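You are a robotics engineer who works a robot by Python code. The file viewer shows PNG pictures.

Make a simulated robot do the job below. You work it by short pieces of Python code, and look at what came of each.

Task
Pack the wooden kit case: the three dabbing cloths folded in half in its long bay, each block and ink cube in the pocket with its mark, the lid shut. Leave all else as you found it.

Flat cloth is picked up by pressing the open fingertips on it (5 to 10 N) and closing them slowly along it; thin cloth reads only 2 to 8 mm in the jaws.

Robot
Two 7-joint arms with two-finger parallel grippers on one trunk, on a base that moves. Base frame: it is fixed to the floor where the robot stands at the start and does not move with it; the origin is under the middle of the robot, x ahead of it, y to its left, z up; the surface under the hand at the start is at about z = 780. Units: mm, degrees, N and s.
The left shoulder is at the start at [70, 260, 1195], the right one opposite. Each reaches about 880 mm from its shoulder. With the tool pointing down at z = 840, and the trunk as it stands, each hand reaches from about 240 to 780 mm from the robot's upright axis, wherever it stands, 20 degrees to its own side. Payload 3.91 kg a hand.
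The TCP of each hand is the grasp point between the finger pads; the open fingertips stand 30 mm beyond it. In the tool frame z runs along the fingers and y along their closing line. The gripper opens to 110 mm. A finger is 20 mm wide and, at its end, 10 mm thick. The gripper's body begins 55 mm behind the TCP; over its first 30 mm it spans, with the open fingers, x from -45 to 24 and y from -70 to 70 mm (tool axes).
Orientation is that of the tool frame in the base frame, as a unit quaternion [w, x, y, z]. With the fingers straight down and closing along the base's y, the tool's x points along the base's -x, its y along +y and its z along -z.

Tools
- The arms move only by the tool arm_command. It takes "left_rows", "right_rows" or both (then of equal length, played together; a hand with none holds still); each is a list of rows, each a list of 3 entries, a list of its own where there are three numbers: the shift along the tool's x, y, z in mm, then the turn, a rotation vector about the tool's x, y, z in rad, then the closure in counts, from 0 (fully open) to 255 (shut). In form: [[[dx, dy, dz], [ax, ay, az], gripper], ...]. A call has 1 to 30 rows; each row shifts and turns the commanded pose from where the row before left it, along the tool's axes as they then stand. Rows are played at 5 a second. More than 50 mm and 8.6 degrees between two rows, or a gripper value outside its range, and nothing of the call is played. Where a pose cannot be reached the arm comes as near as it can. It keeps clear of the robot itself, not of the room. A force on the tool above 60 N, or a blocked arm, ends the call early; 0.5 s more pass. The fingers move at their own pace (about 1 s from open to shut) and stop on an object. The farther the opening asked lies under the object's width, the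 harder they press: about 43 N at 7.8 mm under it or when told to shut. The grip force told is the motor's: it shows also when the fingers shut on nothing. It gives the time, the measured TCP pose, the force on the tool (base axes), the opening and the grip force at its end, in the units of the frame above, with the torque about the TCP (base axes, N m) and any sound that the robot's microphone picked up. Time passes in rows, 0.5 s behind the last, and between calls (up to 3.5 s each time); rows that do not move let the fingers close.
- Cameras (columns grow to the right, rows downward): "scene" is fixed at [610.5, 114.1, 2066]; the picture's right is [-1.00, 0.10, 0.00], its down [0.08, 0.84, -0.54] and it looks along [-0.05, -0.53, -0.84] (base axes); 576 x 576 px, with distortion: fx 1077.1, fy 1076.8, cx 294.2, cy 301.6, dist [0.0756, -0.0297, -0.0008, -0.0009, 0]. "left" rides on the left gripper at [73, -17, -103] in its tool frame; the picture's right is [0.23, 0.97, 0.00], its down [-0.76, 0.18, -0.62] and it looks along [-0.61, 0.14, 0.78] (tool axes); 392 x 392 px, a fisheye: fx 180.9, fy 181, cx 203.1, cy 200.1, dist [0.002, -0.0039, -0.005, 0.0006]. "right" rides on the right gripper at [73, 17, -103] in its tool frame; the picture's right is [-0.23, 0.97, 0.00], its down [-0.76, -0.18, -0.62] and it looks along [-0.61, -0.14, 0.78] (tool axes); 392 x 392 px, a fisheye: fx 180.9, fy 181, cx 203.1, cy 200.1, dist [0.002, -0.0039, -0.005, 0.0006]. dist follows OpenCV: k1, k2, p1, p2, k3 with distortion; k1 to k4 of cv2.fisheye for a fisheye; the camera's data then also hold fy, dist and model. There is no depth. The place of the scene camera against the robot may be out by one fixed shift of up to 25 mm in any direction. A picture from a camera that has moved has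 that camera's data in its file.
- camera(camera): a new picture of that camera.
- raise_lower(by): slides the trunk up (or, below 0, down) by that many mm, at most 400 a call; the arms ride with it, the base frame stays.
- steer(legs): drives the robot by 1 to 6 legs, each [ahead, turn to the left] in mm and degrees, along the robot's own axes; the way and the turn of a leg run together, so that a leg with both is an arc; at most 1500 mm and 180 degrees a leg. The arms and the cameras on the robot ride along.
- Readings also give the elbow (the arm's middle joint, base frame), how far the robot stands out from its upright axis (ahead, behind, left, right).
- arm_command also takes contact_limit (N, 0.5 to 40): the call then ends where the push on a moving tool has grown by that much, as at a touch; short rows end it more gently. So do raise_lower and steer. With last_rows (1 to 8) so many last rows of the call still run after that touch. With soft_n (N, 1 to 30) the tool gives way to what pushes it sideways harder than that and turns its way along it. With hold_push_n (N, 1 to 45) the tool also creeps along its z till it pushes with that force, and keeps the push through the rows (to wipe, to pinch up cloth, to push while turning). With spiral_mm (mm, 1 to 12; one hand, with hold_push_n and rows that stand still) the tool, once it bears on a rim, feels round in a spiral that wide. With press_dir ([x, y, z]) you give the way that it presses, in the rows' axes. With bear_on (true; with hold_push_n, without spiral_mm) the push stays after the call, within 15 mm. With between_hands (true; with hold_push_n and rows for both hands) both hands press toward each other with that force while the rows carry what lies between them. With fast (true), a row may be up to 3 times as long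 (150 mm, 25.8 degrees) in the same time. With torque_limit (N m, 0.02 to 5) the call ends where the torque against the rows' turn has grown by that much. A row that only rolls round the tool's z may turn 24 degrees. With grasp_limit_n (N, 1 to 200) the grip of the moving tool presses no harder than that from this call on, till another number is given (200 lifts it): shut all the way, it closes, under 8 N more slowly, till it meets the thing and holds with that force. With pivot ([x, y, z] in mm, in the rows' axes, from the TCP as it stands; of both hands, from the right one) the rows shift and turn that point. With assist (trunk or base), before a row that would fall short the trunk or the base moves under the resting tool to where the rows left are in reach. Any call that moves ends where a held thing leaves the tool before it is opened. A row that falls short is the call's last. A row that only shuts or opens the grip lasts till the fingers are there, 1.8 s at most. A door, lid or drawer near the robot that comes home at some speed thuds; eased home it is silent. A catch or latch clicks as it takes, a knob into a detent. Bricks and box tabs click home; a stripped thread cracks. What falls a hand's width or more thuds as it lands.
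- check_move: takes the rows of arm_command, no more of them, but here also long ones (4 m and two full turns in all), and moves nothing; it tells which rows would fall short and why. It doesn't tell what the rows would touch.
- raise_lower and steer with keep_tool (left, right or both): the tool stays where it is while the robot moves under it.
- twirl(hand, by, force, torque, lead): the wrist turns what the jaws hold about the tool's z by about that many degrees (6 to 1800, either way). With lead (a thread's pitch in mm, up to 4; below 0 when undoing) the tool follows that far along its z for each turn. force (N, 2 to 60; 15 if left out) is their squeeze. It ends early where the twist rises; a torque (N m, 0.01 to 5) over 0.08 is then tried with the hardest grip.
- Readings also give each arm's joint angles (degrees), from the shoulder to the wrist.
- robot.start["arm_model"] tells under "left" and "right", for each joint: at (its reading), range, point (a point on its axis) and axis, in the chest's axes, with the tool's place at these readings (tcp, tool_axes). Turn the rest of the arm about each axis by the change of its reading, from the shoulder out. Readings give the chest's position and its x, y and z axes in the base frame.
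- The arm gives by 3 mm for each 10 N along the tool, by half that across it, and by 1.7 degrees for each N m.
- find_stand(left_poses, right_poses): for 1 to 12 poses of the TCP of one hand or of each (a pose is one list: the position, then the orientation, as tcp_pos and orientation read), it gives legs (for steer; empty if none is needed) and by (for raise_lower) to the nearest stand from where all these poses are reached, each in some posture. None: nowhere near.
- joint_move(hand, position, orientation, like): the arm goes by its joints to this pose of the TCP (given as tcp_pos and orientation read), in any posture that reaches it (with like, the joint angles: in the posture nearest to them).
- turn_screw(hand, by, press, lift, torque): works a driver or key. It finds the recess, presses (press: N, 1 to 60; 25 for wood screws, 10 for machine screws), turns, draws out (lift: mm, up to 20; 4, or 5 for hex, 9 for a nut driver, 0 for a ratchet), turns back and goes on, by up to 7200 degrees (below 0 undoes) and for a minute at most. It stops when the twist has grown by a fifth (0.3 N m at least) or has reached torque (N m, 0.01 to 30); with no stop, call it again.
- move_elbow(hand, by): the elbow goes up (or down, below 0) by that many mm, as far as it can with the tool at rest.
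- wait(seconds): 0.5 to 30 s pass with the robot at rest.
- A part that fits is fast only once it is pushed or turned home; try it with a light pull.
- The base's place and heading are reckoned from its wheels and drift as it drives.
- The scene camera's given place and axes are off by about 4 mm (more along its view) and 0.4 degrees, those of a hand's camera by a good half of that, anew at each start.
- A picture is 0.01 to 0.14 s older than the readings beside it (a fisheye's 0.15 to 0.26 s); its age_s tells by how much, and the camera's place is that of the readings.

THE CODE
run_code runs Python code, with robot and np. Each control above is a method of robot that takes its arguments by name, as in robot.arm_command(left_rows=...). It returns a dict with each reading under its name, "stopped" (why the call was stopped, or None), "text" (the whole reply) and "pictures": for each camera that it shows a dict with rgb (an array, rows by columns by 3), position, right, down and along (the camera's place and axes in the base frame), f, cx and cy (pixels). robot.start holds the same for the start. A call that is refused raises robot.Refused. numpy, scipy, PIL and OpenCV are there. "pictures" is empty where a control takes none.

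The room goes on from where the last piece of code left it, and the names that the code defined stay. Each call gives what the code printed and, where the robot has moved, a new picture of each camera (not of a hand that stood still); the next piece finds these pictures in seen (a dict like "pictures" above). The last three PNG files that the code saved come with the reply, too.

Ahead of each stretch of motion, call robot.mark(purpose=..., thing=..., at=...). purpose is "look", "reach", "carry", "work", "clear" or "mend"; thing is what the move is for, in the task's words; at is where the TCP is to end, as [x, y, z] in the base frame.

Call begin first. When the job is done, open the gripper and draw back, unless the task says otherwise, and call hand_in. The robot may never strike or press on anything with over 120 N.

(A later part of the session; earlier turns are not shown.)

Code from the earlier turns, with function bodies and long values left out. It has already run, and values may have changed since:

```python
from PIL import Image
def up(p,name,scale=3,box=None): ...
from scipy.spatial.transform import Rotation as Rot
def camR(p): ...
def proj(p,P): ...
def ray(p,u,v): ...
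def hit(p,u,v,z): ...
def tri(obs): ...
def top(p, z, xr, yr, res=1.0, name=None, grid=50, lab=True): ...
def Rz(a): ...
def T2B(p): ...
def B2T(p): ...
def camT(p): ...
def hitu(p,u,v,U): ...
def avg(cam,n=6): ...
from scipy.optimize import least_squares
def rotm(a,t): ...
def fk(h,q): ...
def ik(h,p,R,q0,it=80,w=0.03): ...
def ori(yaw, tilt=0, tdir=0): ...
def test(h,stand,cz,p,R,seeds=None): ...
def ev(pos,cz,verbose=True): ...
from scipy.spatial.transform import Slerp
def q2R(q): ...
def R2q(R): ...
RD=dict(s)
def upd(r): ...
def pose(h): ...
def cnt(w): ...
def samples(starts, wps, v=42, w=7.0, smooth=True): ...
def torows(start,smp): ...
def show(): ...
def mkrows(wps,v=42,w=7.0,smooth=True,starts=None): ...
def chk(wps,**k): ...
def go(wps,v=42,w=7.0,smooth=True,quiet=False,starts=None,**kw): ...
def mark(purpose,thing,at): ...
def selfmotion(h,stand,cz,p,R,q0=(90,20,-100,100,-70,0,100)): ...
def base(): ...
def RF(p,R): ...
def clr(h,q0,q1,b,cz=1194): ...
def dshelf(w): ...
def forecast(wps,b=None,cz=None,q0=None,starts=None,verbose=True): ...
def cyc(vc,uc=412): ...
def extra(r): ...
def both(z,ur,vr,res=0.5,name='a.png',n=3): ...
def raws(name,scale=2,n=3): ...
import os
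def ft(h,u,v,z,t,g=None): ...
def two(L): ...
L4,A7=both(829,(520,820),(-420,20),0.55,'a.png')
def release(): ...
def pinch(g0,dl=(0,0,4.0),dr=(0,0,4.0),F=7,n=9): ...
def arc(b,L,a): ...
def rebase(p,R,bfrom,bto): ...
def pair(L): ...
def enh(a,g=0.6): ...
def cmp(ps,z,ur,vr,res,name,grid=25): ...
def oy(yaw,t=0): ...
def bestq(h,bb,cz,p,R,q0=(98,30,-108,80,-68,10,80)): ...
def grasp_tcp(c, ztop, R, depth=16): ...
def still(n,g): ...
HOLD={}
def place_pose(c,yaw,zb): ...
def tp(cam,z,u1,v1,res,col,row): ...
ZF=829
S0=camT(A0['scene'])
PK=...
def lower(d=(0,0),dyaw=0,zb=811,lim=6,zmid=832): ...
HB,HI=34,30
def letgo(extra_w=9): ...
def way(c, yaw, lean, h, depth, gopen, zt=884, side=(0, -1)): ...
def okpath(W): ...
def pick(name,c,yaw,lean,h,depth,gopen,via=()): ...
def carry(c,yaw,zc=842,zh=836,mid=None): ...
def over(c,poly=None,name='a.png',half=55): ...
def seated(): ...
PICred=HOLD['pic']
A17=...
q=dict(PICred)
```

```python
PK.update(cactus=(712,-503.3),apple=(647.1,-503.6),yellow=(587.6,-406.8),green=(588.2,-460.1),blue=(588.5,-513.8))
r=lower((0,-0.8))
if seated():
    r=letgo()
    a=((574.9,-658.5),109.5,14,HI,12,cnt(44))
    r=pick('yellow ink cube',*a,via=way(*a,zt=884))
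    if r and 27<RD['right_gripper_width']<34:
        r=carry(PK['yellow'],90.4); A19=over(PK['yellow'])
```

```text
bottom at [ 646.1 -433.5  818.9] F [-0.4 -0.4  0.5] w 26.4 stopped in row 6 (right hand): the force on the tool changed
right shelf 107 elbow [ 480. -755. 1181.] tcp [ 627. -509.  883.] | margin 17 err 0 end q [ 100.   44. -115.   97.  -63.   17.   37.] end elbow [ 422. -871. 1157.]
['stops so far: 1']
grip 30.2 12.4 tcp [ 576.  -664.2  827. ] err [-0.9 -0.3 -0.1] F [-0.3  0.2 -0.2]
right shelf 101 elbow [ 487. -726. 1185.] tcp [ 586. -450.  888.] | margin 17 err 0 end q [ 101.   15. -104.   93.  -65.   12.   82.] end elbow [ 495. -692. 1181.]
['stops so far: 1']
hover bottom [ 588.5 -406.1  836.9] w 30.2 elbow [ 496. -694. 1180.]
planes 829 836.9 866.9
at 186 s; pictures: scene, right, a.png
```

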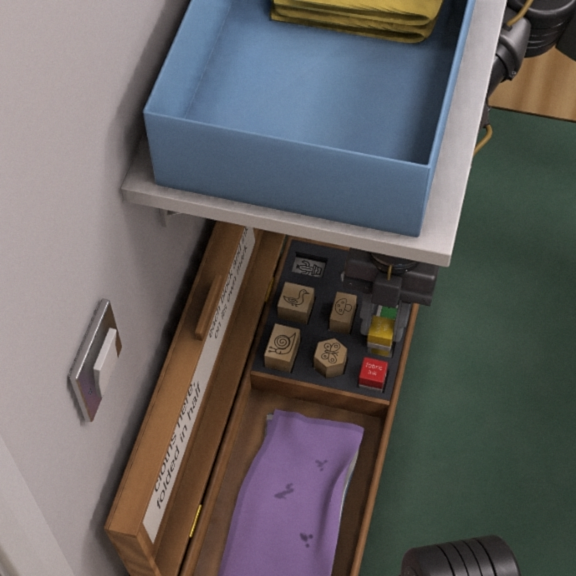

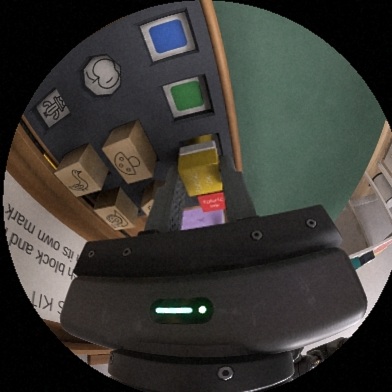

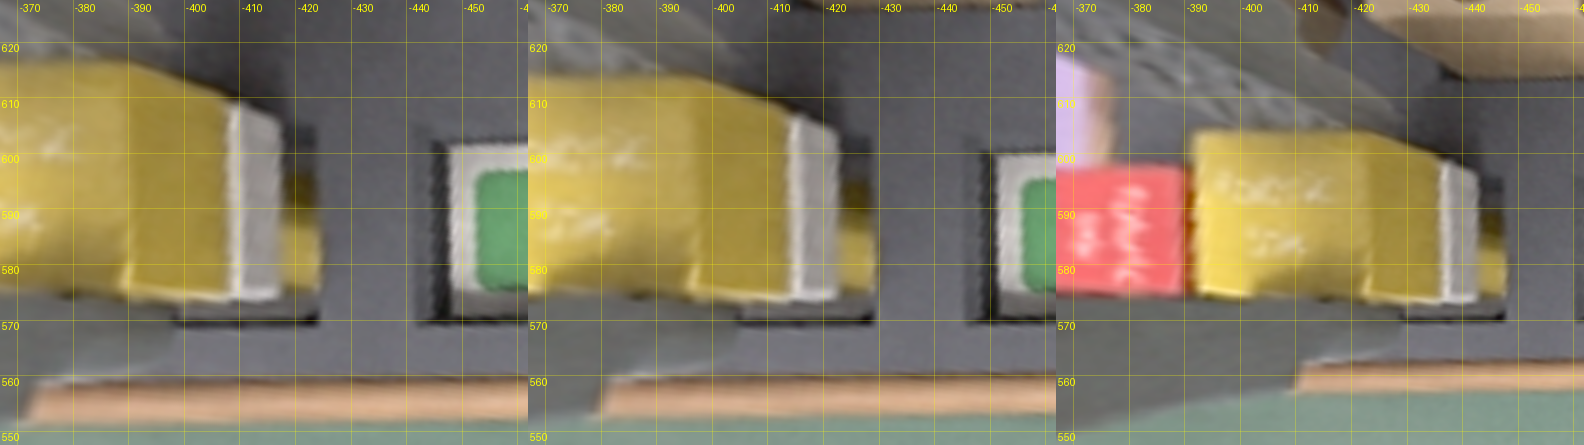

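```python
r=lower((-1.6,0.6))
def boxpts(x,y,z,st=6):
    ax=[np.linspace(a,b,max(2,int(np.ceil((b-a)/st))+1)) for a,b in (x,y,z)]
    G=np.stack(np.meshgrid(*ax,indexing='ij'),-1).reshape(-1,3)
    m=np.zeros(len(G),bool)
    for k,(a,b) in enumerate((x,y,z)): m|=np.isclose(G[:,k],a)|np.isclose(G[:,k],b)
    return G[m]
BODY=np.vstack([boxpts((-26,26),(-60,60),(-125,-55),10),boxpts((-46,-24),(-23,23),(-100,-55),10),boxpts((24,98),(-8,42),(-130,-85),10),boxpts((-42,42),(-42,42),(-190,-125),14)])
def handpts(w):
    P=[BODY]
    for sg in (1,-1):
        for (t,z) in ((10,(12,30)),(17,(-55,12))):
            y=sorted((sg*w/2,sg*(w/2+t))); P.append(boxpts((-10,10),y,z,5))
    return np.vstack(P)
OB={'wall':((820,900),(-1200,0),(0,2000),0),'case':((552,752),(-547,-10),(780,830),0),'lidside':((760,815),(-548,-538),(830,1035),0),'lidtop':((775,815),(-548,-10),(1015,1045),0),'lidpanel':((785,815),(-548,-10),(830,1035),0),'lidledge':((756,790),(-548,-10),(828,840),0)}
SZ={'snail':(34,51,34),'goose':(40,40,34),'cactus':(42,28,34),'butterfly':(38,43,34),'mushroom':(27,44,34),'apple':(35,35,34),'red':(31,31,30),'yellow':(31,31,30),'green':(31,31,30),'blue':(31,31,30)}
WHERE={'green':(762.5,-623.1,34),'blue':(768.8,-693,40),'apple':(746.3,-788.5,0),'cactus':(589.2,-837.4,1)}
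def obstacles(skip):
    L=[]
    for n,(a,b,c,_) in OB.items(): L.append((n,np.array([np.mean(a),np.mean(b),np.mean(c)]),np.array([np.ptp(a),np.ptp(b),np.ptp(c)])/2,0))
    for n,sz in SZ.items():
        if n==skip: continue
        if n in WHERE: L.append((n,np.array([*WHERE[n][:2],780+sz[2]/2]),np.array(sz)/2,WHERE[n][2]))
        else: L.append((n,np.array([*PK[n],818+sz[2]/2]),np.array(sz)/2,0))
    return L
def clearance(W,skip,held=False,w0=None):
    sm=samples({'right':pose('right')},{'right':W},v=10,w=3,smooth=False)['right']; best={}
    for p,R,g_ in sm:
        w=HOLD['w'] if held else 110*(1-g_/255)
        P=handpts(w)@R.T+p
        for n,c,hs,yw in obstacles(skip):
            Q=np.abs((P-c)@Rz(np.radians(yw)))-hs; d=np.linalg.norm(np.maximum(Q,0),axis=1).min()
            best[n]=min(best.get(n,1e9),d)
    print('clear:',{k:round(v) for k,v in sorted(best.items(),key=lambda x:x[1])[:6]}); return best
gq=cnt(39); p,R=pose('right'); R1=oy(34,18); pg=grasp_tcp((762.5,-623.1),810,R1,12)
VIA=[(p+[0,-14,18],R,gq),(np.array([610,-500,886]),oy(80,15),gq),(np.array([700,-615,880]),oy(42,18),cnt(44)),(pg+[-3,0,30],R1,cnt(44))]
c_=clearance(VIA+[(pg,R1,cnt(44))],'green'); okpath(VIA+[(pg,R1,cnt(44))])
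```

```text
bottom at [ 587.3 -405.7  819. ] F [-0.3 -0.   0.7] w 30.2 stopped in row 6 (right hand): the force on the tool changed
clear: {'yellow': 4, 'mushroom': 6, 'blue': 9, 'case': 12, 'butterfly': 20, 'wall': 24}
right shelf 109 elbow [ 490. -724. 1175.] tcp [ 595. -446.  880.] | margin 19 err 0 end q [  93.   28. -106.   62.  -59.    7.   96.] end elbow [ 479. -774. 1124.]
at 188 s; pictures: scene, right
```

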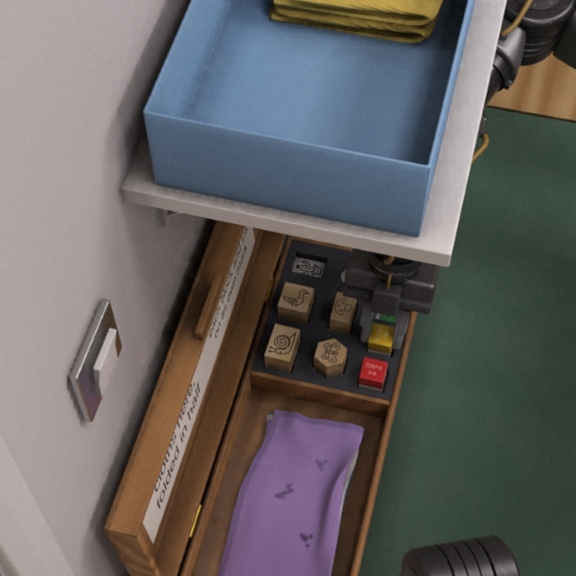

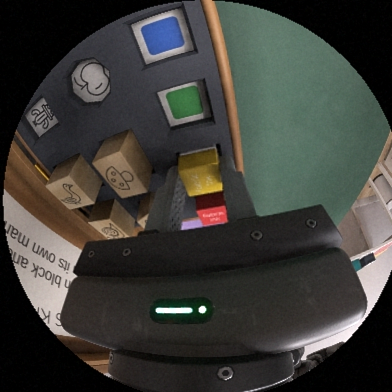

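```python
def carry(c,yaw,key,zc=842,zh=836,mid=None,fm=0.6):
    p,R=pose('right'); p1,R1=place_pose(c,yaw,zh); up_=p+[0,0,zc-780]
    d=np.r_[((p1[:2] if mid is None else np.array(mid))-p[:2]),0]; d/=np.linalg.norm(d)
    d2=np.r_[(p1[:2]-(p[:2] if mid is None else np.array(mid))),0]; d2/=np.linalg.norm(d2)
    Rm_=Slerp([0,1],Rot.from_matrix([R,R1]))
    W=[(p+[0,0,42],R,255),(up_+d*18,Rm_(0.05).as_matrix(),255)]+([(np.r_[mid,up_[2]],Rm_(fm).as_matrix(),255)] if mid is not None else [])+[(p1+[0,0,zc-zh]-d2*16,R1,255),(p1,R1,255)]
    cl=clearance(W+[place_pose(c,yaw,818)+(255,)],key,held=True)
    if not okpath(W) or min(v for k,v in cl.items() if k!='case')<4: print('NOT MOVED'); return None
    mark('carry',HOLD['name'],place_pose(c,yaw,817.5)[0])
    rows=mkrows({'right':W},v=[25,25]+[42]*(mid is not None)+[42,16])['right_rows']+still(2,255)
    r=upd(robot.arm_command(right_rows=rows)); extra(r)
    p,R=pose('right'); print('hover bottom',p+R@HOLD['off'],'w',RD['right_gripper_width'],'elbow',B2T(RD['right_elbow']).round(0)); return r
if seated():
    r=letgo()
    r=pick('green ink cube',(762.5,-623.1),34,18,HI,12,cnt(44),via=VIA)
    if r and 27<RD['right_gripper_width']<34:
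        r=carry(PK['green'],90.4,'green',mid=(615,-570),fm=0.75); A20=over(PK['green'])
    q=dict(HOLD['pic']); q['rgb']=enh(q['rgb'],0.7); top(q,810,(700,820),(-830,-590),0.22,'b.png',grid=10)
```

```text
right shelf 109 elbow [ 490. -724. 1175.] tcp [ 595. -446.  880.] | margin 19 err 0 end q [  93.   28. -106.   62.  -59.    7.   96.] end elbow [ 479. -774. 1125.]
['stops so far: 1']
grip 30.2 12.6 tcp [ 755.6 -628.2  827.5] err [-0.8 -1.   1. ] F [-0.3 -0.2  0.3]
clear: {'case': 4, 'mushroom': 14, 'blue': 18, 'wall': 25, 'yellow': 27, 'lidside': 41}
right shelf 115 elbow [ 479. -759. 1173.] tcp [ 588. -469.  884.] | margin 20 err 0 end q [ 101.   25. -103.   99.  -62.   12.   78.] end elbow [ 479. -759. 1173.]
['stops so far: 1']
hover bottom [ 587.4 -461.1  835.6] w 30.2 elbow [ 482. -762. 1169.]
planes 829 835.6 865.6
at 197 s; pictures: scene, right, a.png, b.png
```

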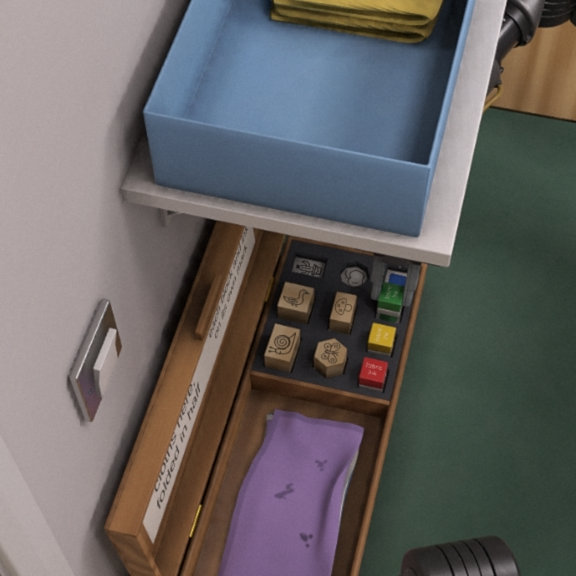

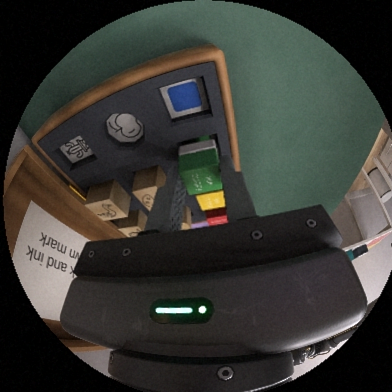

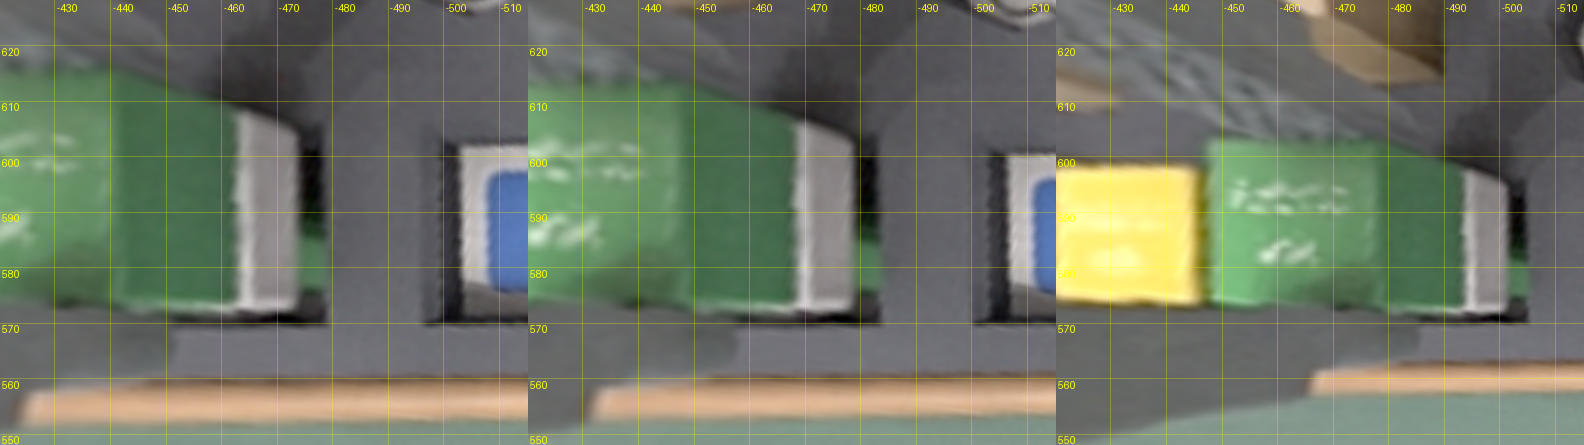

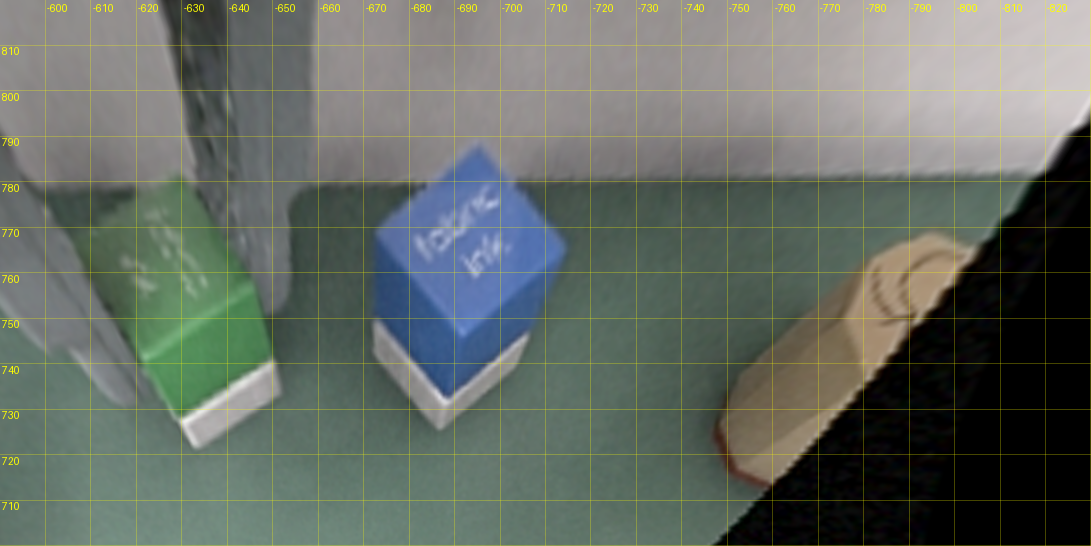

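```python
r=lower((0,1.7)); WHERE.pop('green'); WHERE['blue']=(767.6,-693.4,40); PK['blue']=(588.2,-514.2)
p,R=pose('right'); R1=oy(40,18); pg=grasp_tcp(WHERE['blue'][:2],810,R1,12)
VIA=[(p+[0,-14,18],R,gq),(np.array([610,-550,884]),oy(80,18),gq),(np.array([715,-675,876]),oy(46,18),cnt(44)),(pg+[-3,0,30],R1,cnt(44))]
c_=clearance(VIA+[(pg,R1,cnt(44))],'blue')
if seated() and c_['wall']>10:
    r=letgo()
    r=pick('blue ink cube',WHERE['blue'][:2],40,18,HI,12,cnt(44),via=VIA)
    if r and 27<RD['right_gripper_width']<34:
        r=carry(PK['blue'],90.4,'blue',mid=(615,-600),fm=0.8); A21=over(PK['blue'])
    q=dict(HOLD['pic']); q['rgb']=enh(q['rgb'],0.7); top(q,814,(700,800),(-830,-660),0.16,'b.png',grid=10)
```

```text
bottom at [ 587.5 -458.9  819.1] F [0.  0.  0.2] w 30.2 stopped in row 6 (right hand): the force on the tool changed
clear: {'green': 3, 'case': 13, 'wall': 14, 'mushroom': 16, 'yellow': 32, 'apple': 41}
right shelf 125 elbow [ 472. -784. 1165.] tcp [ 594. -498.  880.] | margin 20 err 0 end q [  92.   32. -108.   55.  -59.   15.   81.] end elbow [ 468. -799. 1123.]
['stops so far: 1']
grip 30.2 12.5 tcp [ 762.5 -698.   828.1] err [0.5 0.1 1.6] F [-0.3  0.1  0.7]
clear: {'case': 4, 'wall': 13, 'green': 27, 'apple': 48, 'mushroom': 51, 'yellow': 80}
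right shelf 124 elbow [ 441. -843. 1165.] tcp [ 614. -588.  890.] | margin 17 err 0 end q [  99.   33. -100.  101.  -66.   12.   72.] end elbow [ 463. -804. 1163.]
['stops so far: 1']
hover bottom [ 587.7 -513.9  836.3] w 30.2 elbow [ 464. -805. 1166.]
planes 829 836.3 866.3
at 207 s; pictures: scene, right, a.png, b.png
```

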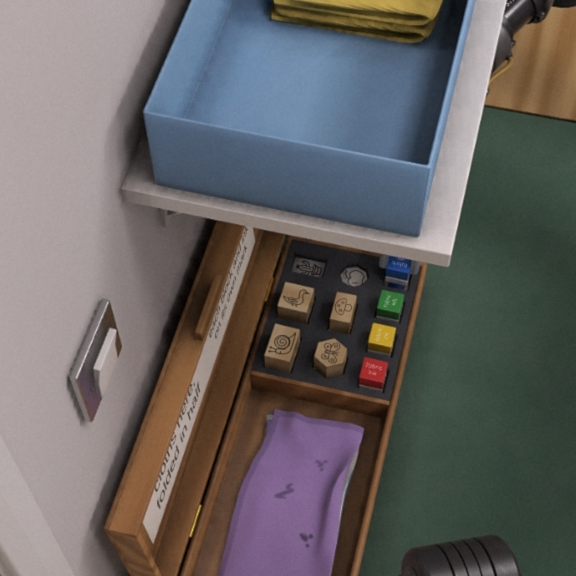

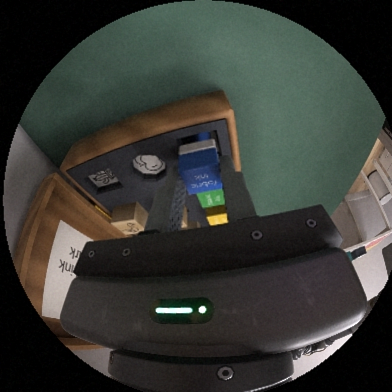

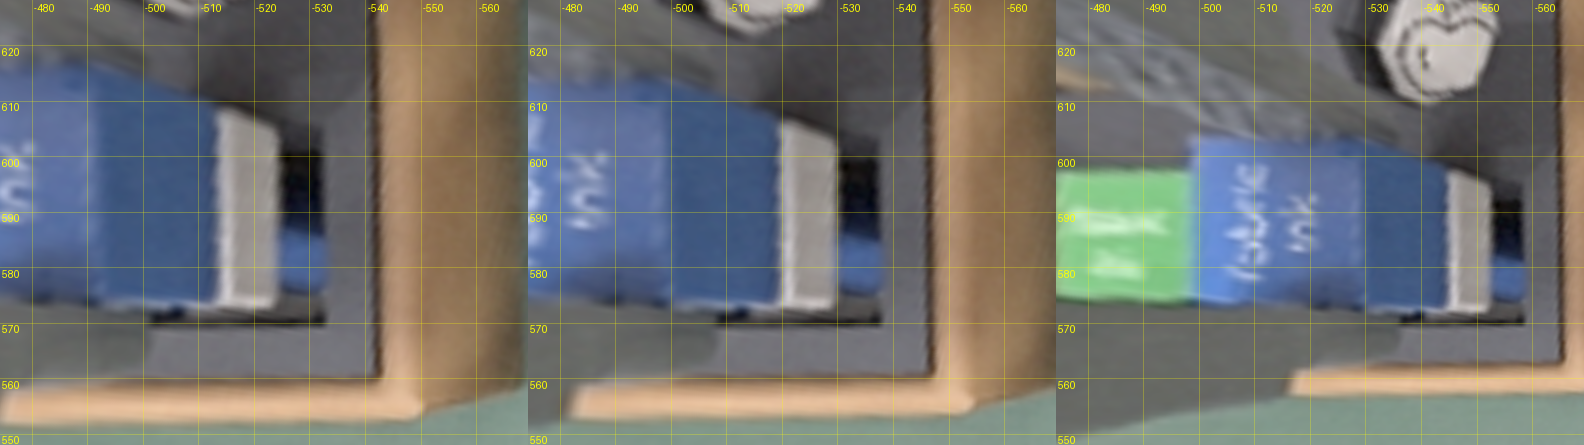

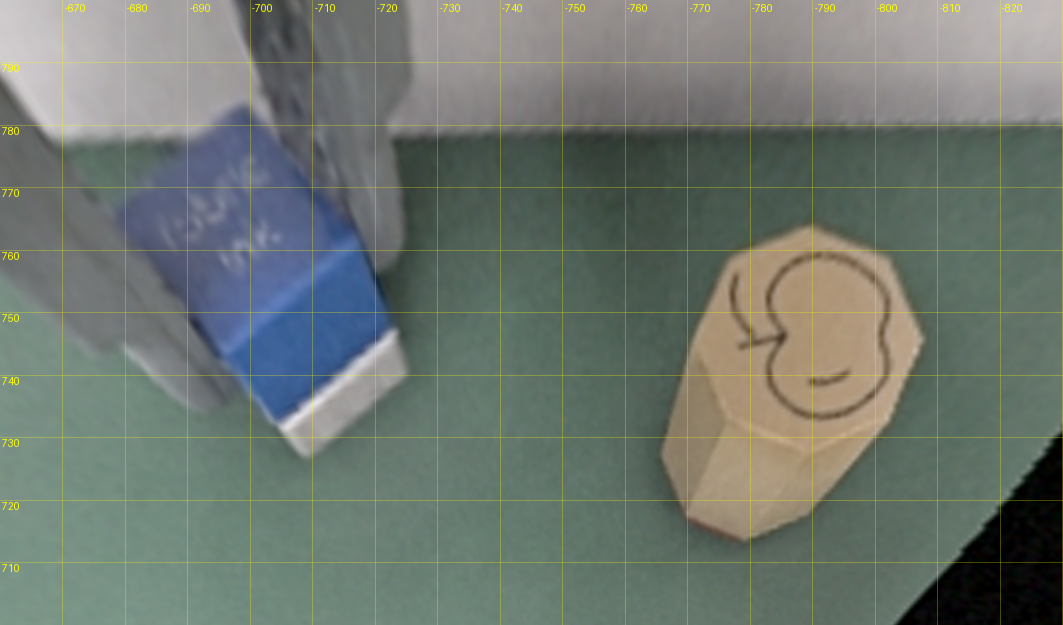

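```python
r=lower((-0.5,-0.8)); WHERE.pop('blue'); WHERE['apple']=(746,-789,0)
p,R=pose('right'); R1=oy(67.4,16); pg=grasp_tcp(WHERE['apple'][:2],814,R1,15)
VIA=[(p+[0,-16,16],R,gq),(np.array([612,-600,880]),oy(84,17),gq),(np.array([720,-765,874]),R1,cnt(47)),(pg+[-2,0,30],R1,cnt(47))]
c_=clearance(VIA+[(pg,R1,cnt(47))],'apple')
if seated() and c_['wall']>8:
    r=letgo()
    r=pick('apple block',WHERE['apple'][:2],67.4,16,HB,15,cnt(47),via=VIA)
    if r and 30<RD['right_gripper_width']<37:
        r=carry(PK['apple'],67.9,'apple',mid=(660,-600)); A22=over(PK['apple'])
```

```text
bottom at [ 588.  -514.9  818.9] F [-0.1 -0.   0.2] w 30.2 stopped in row 6 (right hand): the force on the tool changed
clear: {'blue': 4, 'case': 12, 'wall': 17, 'green': 35, 'mushroom': 57, 'yellow': 88}
right shelf 128 elbow [ 442. -842. 1164.] tcp [ 610. -590.  881.] | margin 17 err 0 end q [  93.   29. -124.   32.  -63.   42.   38.] end elbow [ 474. -787. 1120.]
['stops so far: 1']
grip 33.4 13.3 tcp [ 744.8 -794.2  827.4] err [ 1.2  0.4 -0.4] F [-0.5 -0.2  0.5]
clear: {'case': 4, 'blue': 8, 'wall': 16, 'green': 19, 'mushroom': 27, 'lidside': 51}
right shelf 125 elbow [ 450. -828. 1160.] tcp [ 718. -732.  889.] | margin 11 err 0 end q [ 95.  27. -95.  89. -72.   6.  87.] end elbow [ 480. -768. 1146.]
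['stops so far: 1']
hover bottom [ 647.7 -503.1  836.3] w 33.4 elbow [ 480. -769. 1157.]
planes 829 836.3 870.3
at 217 s; pictures: scene, right, a.png
```

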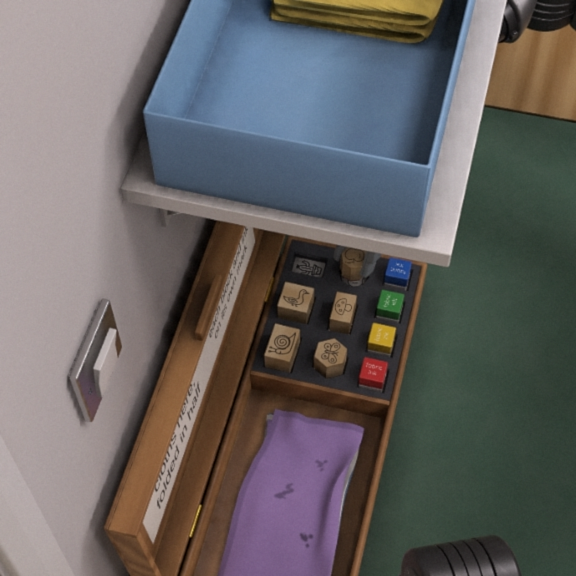

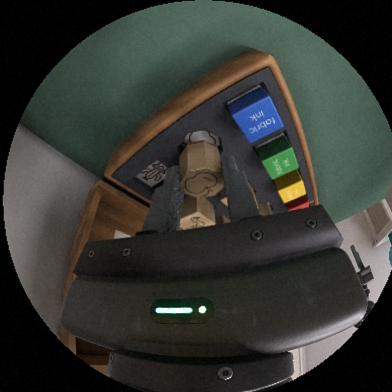

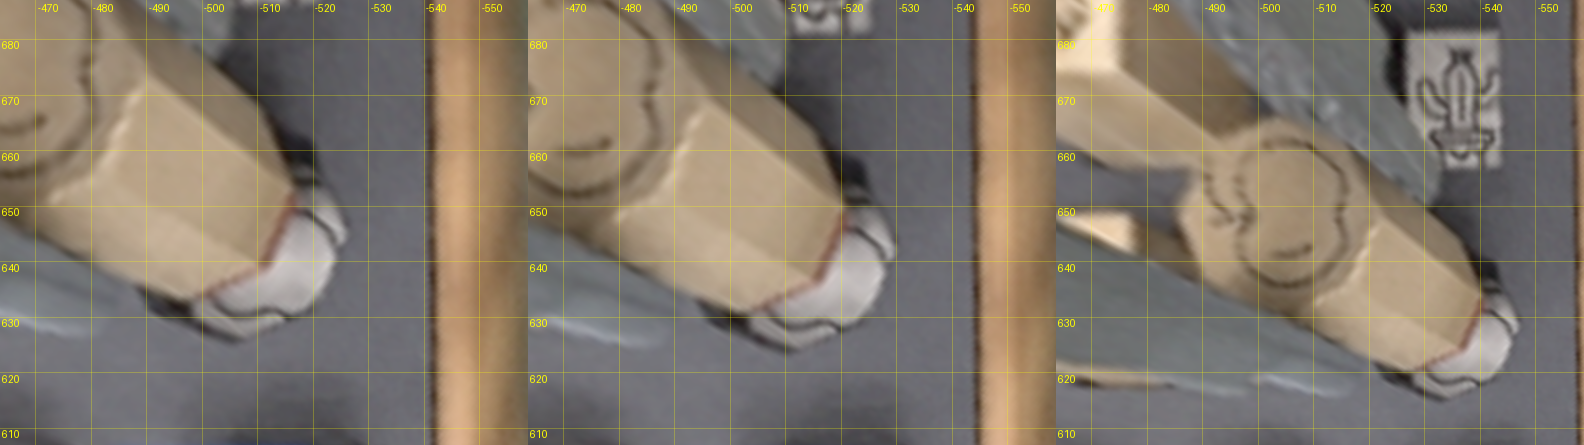

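```python
r=lower((-1.7,-1.5)); WHERE.pop('apple')
p,R=pose('right'); gq=cnt(HOLD['w']+9)
for ln in (14,22):
    R1=oy(1,ln); pg=grasp_tcp(WHERE['cactus'][:2],814,R1,15)
    VIA=[(p+[-3,-10,22],R,gq),(np.array([630,-580,890]),oy(58,16),gq),(np.array([590,-800,876]),oy(6,ln),cnt(42)),(pg+[0,0,30],R1,cnt(42))]
    c_=clearance(VIA+[(pg,R1,cnt(42))],'cactus')
    pc=grasp_tcp(PK['cactus'],852,R1,15)
    print(okpath(VIA+[(pg,R1,cnt(42)),(pg+[0,0,60],R1,255),(pc+[0,0,22],R1,255),(pc,R1,255)]))
```

```text
bottom at [ 646.6 -504.5  818.8] F [-0.1 -0.   0.4] w 33.4 stopped in row 6 (right hand): the force on the tool changed
clear: {'apple': 0, 'blue': 10, 'case': 13, 'green': 20, 'mushroom': 32, 'goose': 57}
right shelf 124 elbow [ 485. -750. 1159.] tcp [ 686. -560.  888.] | margin 4 err 0 end q [ 95.  14. -99.  71. -77.  -5. 148.] end elbow [ 500. -688. 1146.]
True
clear: {'apple': 0, 'blue': 10, 'case': 13, 'green': 20, 'mushroom': 32, 'goose': 57}
right shelf 127 elbow [ 452. -827. 1156.] tcp [ 631. -574.  889.] | margin 7 err 0 end q [ 94.  18. -98.  81. -74. -15. 154.] end elbow [ 496. -711. 1139.]
True
at 219 s; pictures: scene, right
```

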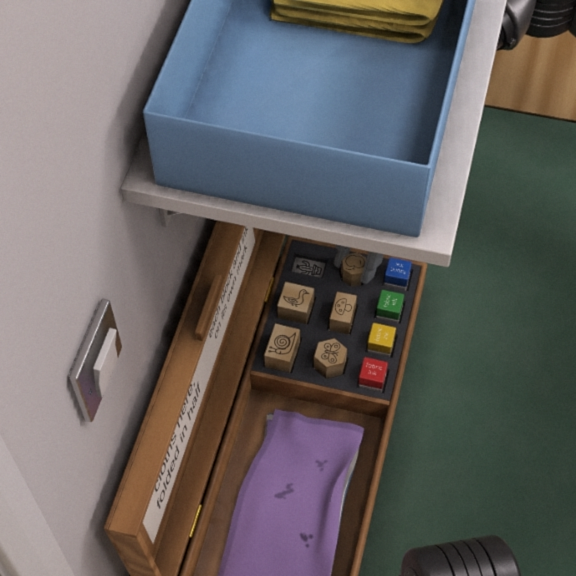

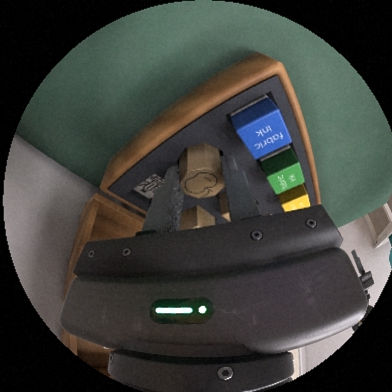

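```python
ln=19; R1=oy(1,ln); pg=grasp_tcp(WHERE['cactus'][:2],814,R1,15)
VIA=[(p+[-3,-9,22],R,gq),(np.array([630,-580,890]),oy(58,16),gq),(np.array([590,-800,876]),oy(6,ln),cnt(42)),(pg+[0,0,30],R1,cnt(42))]
if seated():
    r=letgo()
    r=pick('cactus block',WHERE['cactus'][:2],1,ln,HB,15,cnt(42),via=VIA)
    if r and 24<RD['right_gripper_width']<31:
        r=carry(PK['cactus'],0.4,'cactus',mid=(708,-600))
        A23=camT(avg('right',6)); p,R=pose('right'); bot=p+R@HOLD['off']; ims=[]; c=PK['cactus']
        for z in (ZF,bot[2],bot[2]+34):
            q=dict(A23); q['rgb']=enh(A23['rgb'],0.65); top(q,z,(c[0]-50,c[0]+45),(c[1]-45,c[1]+45),0.18,'t1.png',grid=10); ims.append(np.asarray(Image.open('t1.png')))
        os.remove('t1.png'); Image.fromarray(np.hstack(ims)).save('a.png')
```

```text
right shelf 127 elbow [ 454. -823. 1156.] tcp [ 632. -570.  889.] | margin 11 err 0 end q [  91.   68. -100.  104.  -66.  -13.  125.] end elbow [ 307. -972. 1116.]
['stops so far: 1']
grip 27.4 12.1 tcp [ 582.4 -837.7  828.3] err [ 0.4 -0.2  0.9] F [-0.9  0.3  0.4]
clear: {'case': 5, 'goose': 21, 'lidside': 27, 'lidledge': 31, 'apple': 33, 'mushroom': 41}
right shelf 129 elbow [ 478. -772. 1153.] tcp [ 704. -585.  890.] | margin 6 err 0 end q [ 96.  17. -96.  78. -78. -11. 152.] end elbow [ 497. -703. 1150.]
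['stops so far: 1']
hover bottom [ 712.5 -503.5  837.2] w 27.4 elbow [ 497. -702. 1168.]
at 228 s; pictures: scene, right, a.png
```

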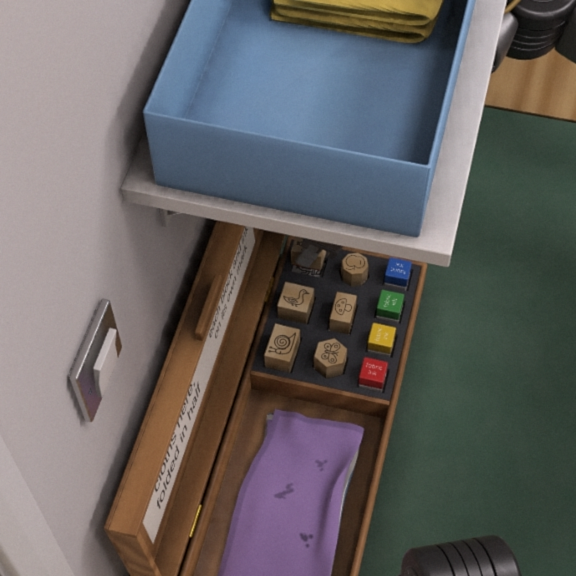

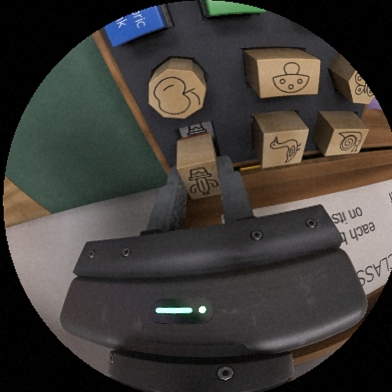

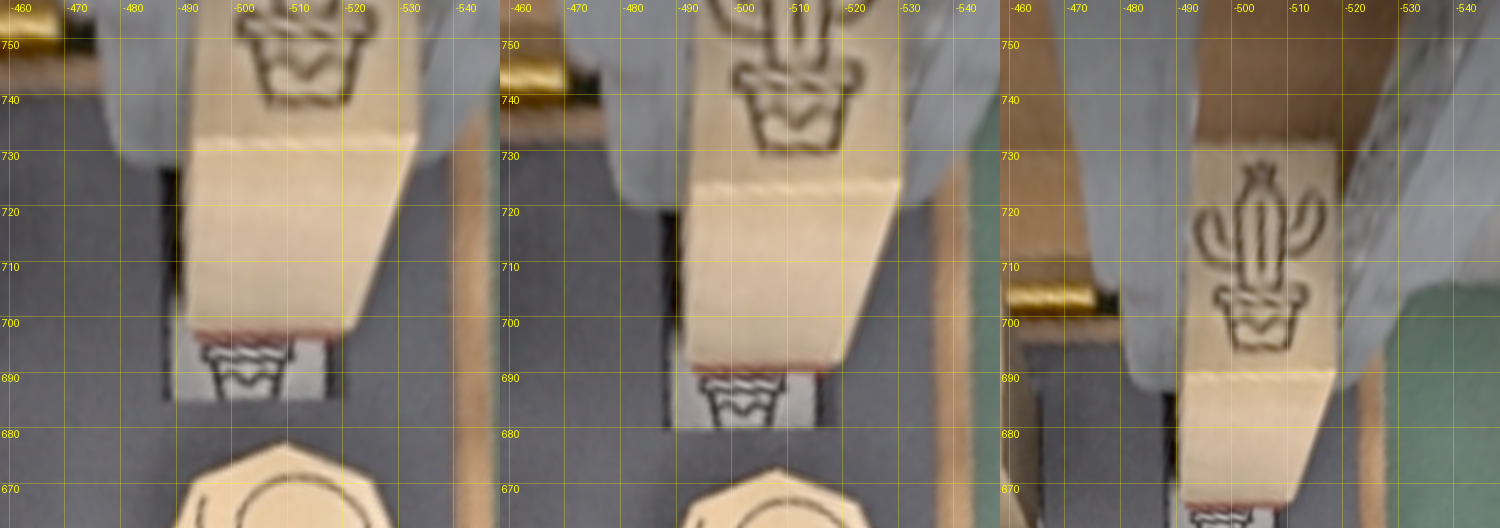

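```python
r=lower((-1.5,0.8))
A24=camT(avg('right',6)); S1=camT(avg('scene',6)); L6=camT(avg('left',6))
up(S1,'a.png',4,(90,210,330,576)); up(L6,'b.png',3); up(enh(A7['rgb'],0.7),'c.png',3)
```

```text
bottom at [ 711.1 -502.   818.8] F [-0.6 -0.2  0.8] w 27.4 stopped in row 6 (right hand): the force on the tool changed
at 230 s; pictures: scene, right, a.png, b.png, c.png
```

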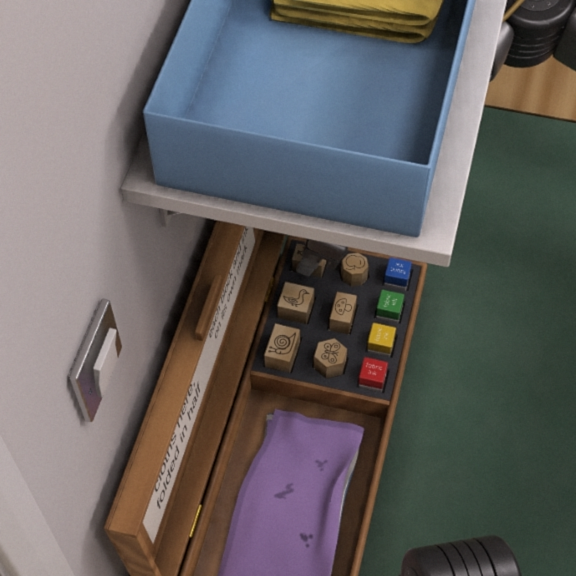

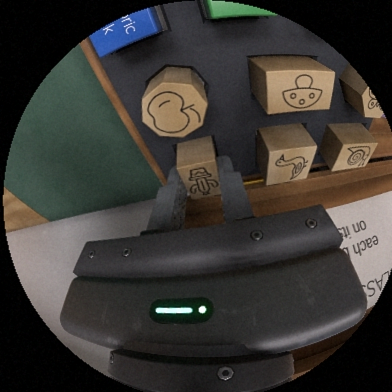

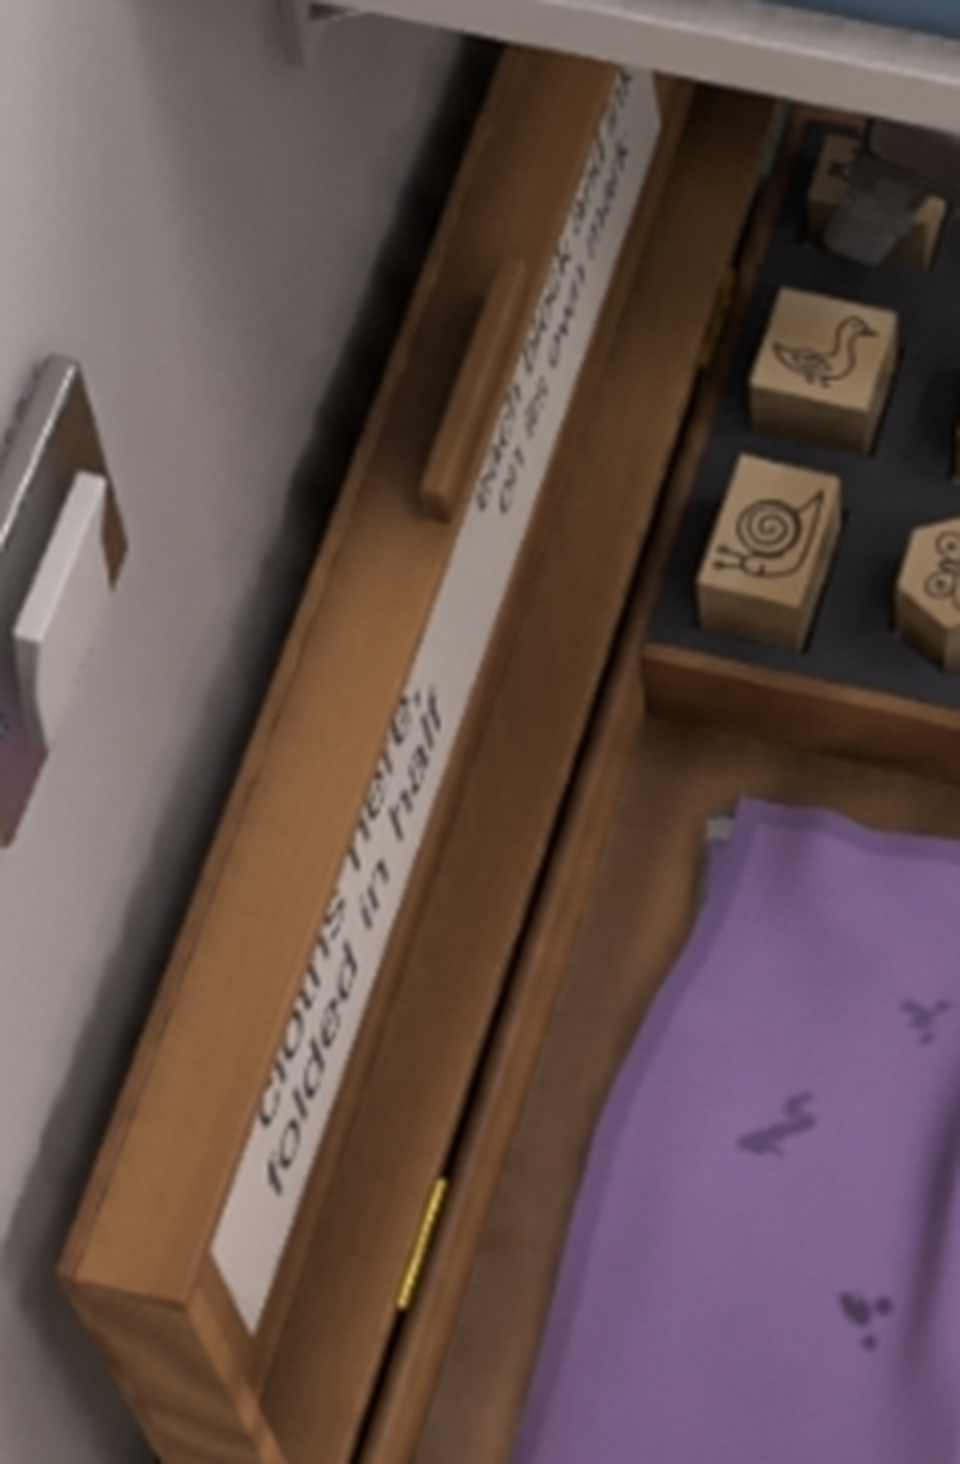

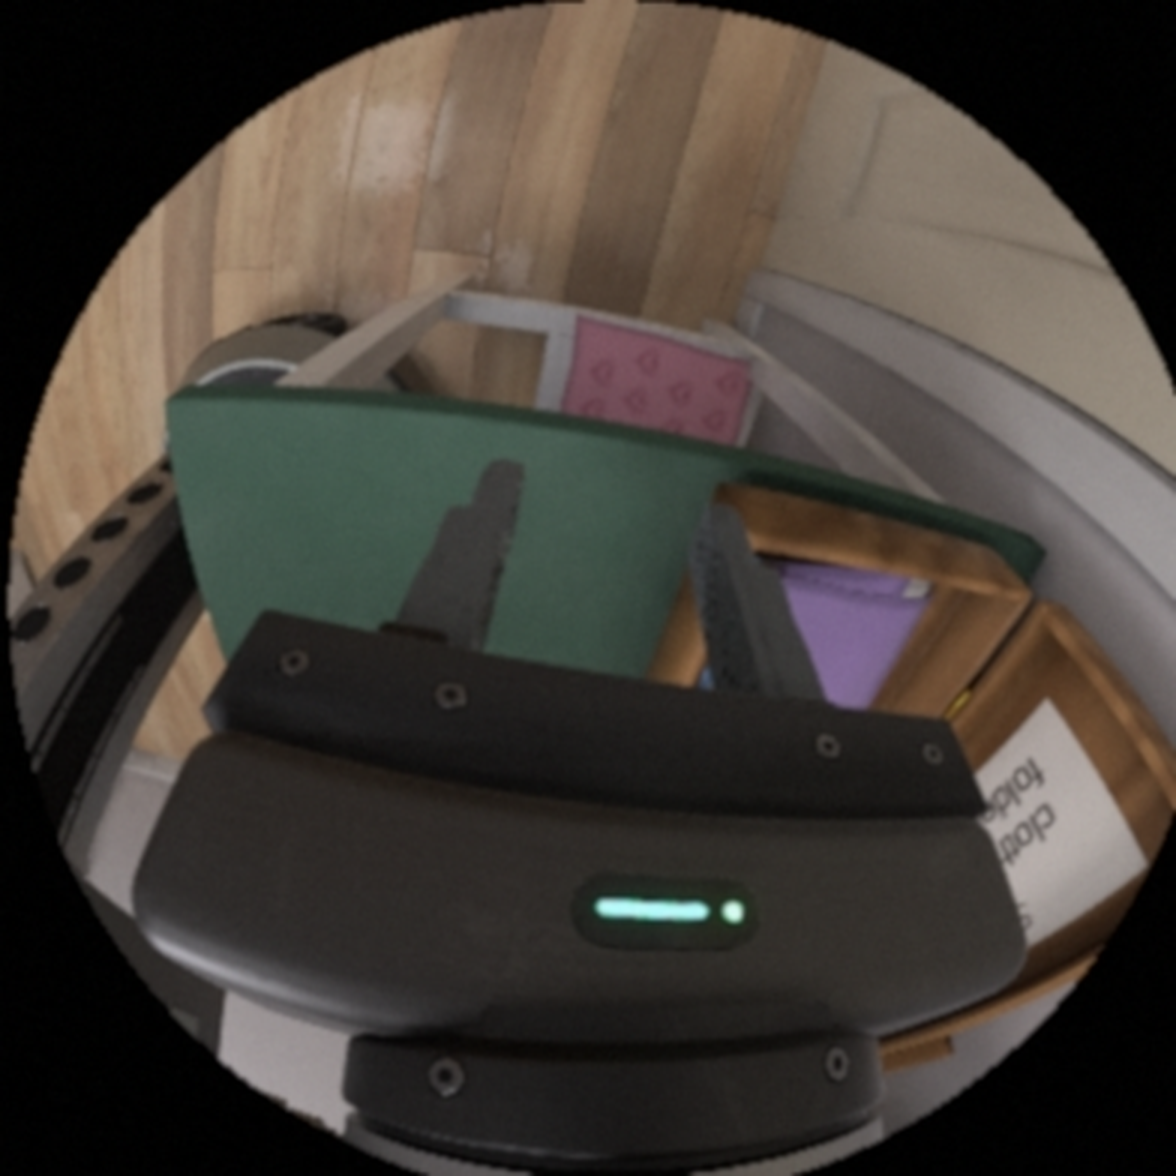

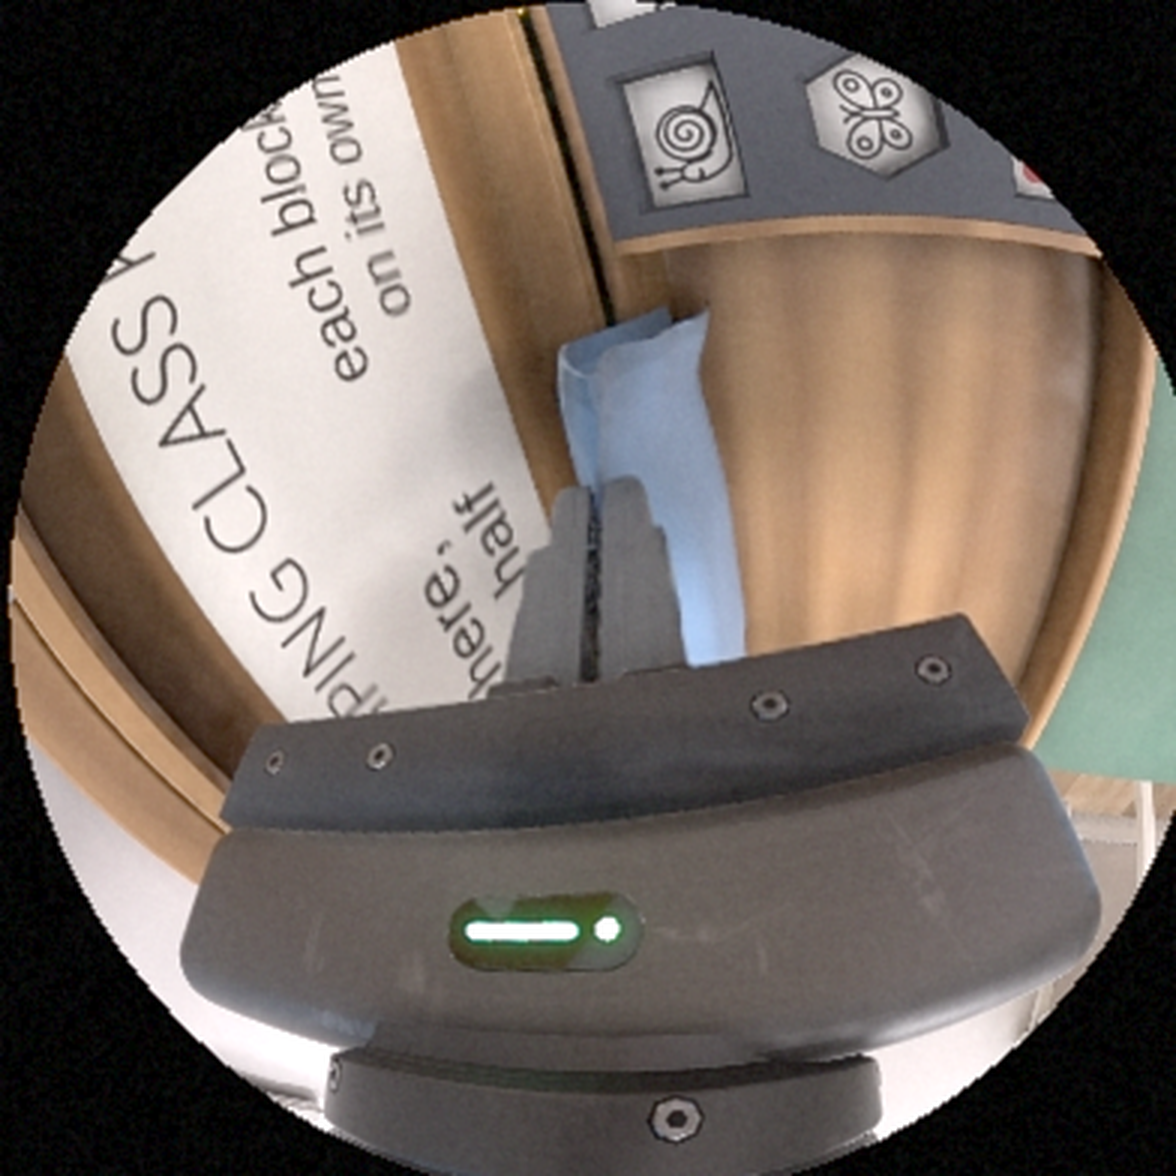

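```python
obs=[((723,-373.7),(710.3,-360.6)),((722.3,-519),(711.5,-503.5)),((723,-446.3),(710.7,-432)),((597.7,-364.3),(587.2,-353.5)),((596.7,-527.5),(587.8,-514.4)),((657,-446),(646.4,-433)),((657.3,-373.7),(645.6,-361.6))]
px=np.array([proj(S0,[*a,821])[0] for a,_ in obs]); X=np.array([[*b_,829] for _,b_ in obs])
def mv(x):
    q=dict(S0); D=Rot.from_rotvec(np.radians([x[4],x[5],x[3]])).as_matrix()
    q['position']=S0['position']+x[:3]
    for k in ('right','down','along'): q[k]=D@S0[k]
    return q
f=lambda x: np.r_[(proj(mv(x),X)-px).ravel()/0.4,x[:3]/20,x[3]/2,x[4:]/0.3]
sol=least_squares(f,np.zeros(6)); SC=mv(sol.x); print(sol.x,np.abs(f(sol.x)[:14]*0.4).max())
def sp(x,y): return (SC,90+x/4-0.375,210+y/4-0.375)
def hitv(p,u,v,V):
    r=ray(p,u,v); c=np.asarray(p['position']); return c+r*(V-c[1])/r[1]
print('hinge',hit(*sp(422,1245),832),hit(*sp(718,318),832))
for V in (-8,-11,-14): print('lid top corners at v',V,hitv(*sp(60,1272),V),hitv(*sp(188,1305),V))
for z in (1040,1050): print('tab top',z,hit(*sp(420,488),z),hit(*sp(440,493),z),hit(*sp(500,258),z),hit(*sp(520,262),z))
for z in (1025,1030): print('tab foot',hit(*sp(428,517),z),hit(*sp(448,521),z),'rim',hit(*sp(458,521),z))
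for P in ((15,632),(85,475),(45,755),(50,355)): print('switch',hitu(*sp(*P),812))
up(enh(L6['rgb'][320:380,280:380],0.7),'a.png',10)
print(L6['position'])
```

```text
[-13.3  -0.1 -11.6   0.7  -0.    0.2] 0.3020345363849515
hinge [ 750.2 -110.5  832. ] [ 752.2 -448.8  832. ]
lid top corners at v -8 [ 793.4   -8.  1046.6] [ 760.8   -8.  1046.2]
lid top corners at v -11 [ 795.9  -11.  1037.2] [ 763.   -11.  1036.7]
lid top corners at v -14 [ 798.5  -14.  1027.7] [ 765.2  -14.  1027.2]
tab top 1040 [ 777.5 -245.3 1040. ] [ 771.7 -245.2 1040. ] [ 778.3 -323.3 1040. ] [ 772.5 -323.4 1040. ]
tab top 1050 [ 775.  -239.8 1050. ] [ 769.3 -239.7 1050. ] [ 775.8 -317.  1050. ] [ 770.  -317.2 1050. ]
tab foot [ 776.3 -245.2 1025. ] [ 770.6 -245.4 1025. ] rim [ 767.9 -246.1 1025. ]
tab foot [ 775.1 -242.5 1030. ] [ 769.4 -242.6 1030. ] rim [ 766.7 -243.3 1030. ]
switch [ 812.   -95.5 1206.1]
switch [ 812.  -139.8 1202.8]
switch [ 812.   -92.1 1152.6]
switch [ 812.  -138.9 1255.5]
[454.9  81.6 999.5]
at 230 s; pictures: a.png
```

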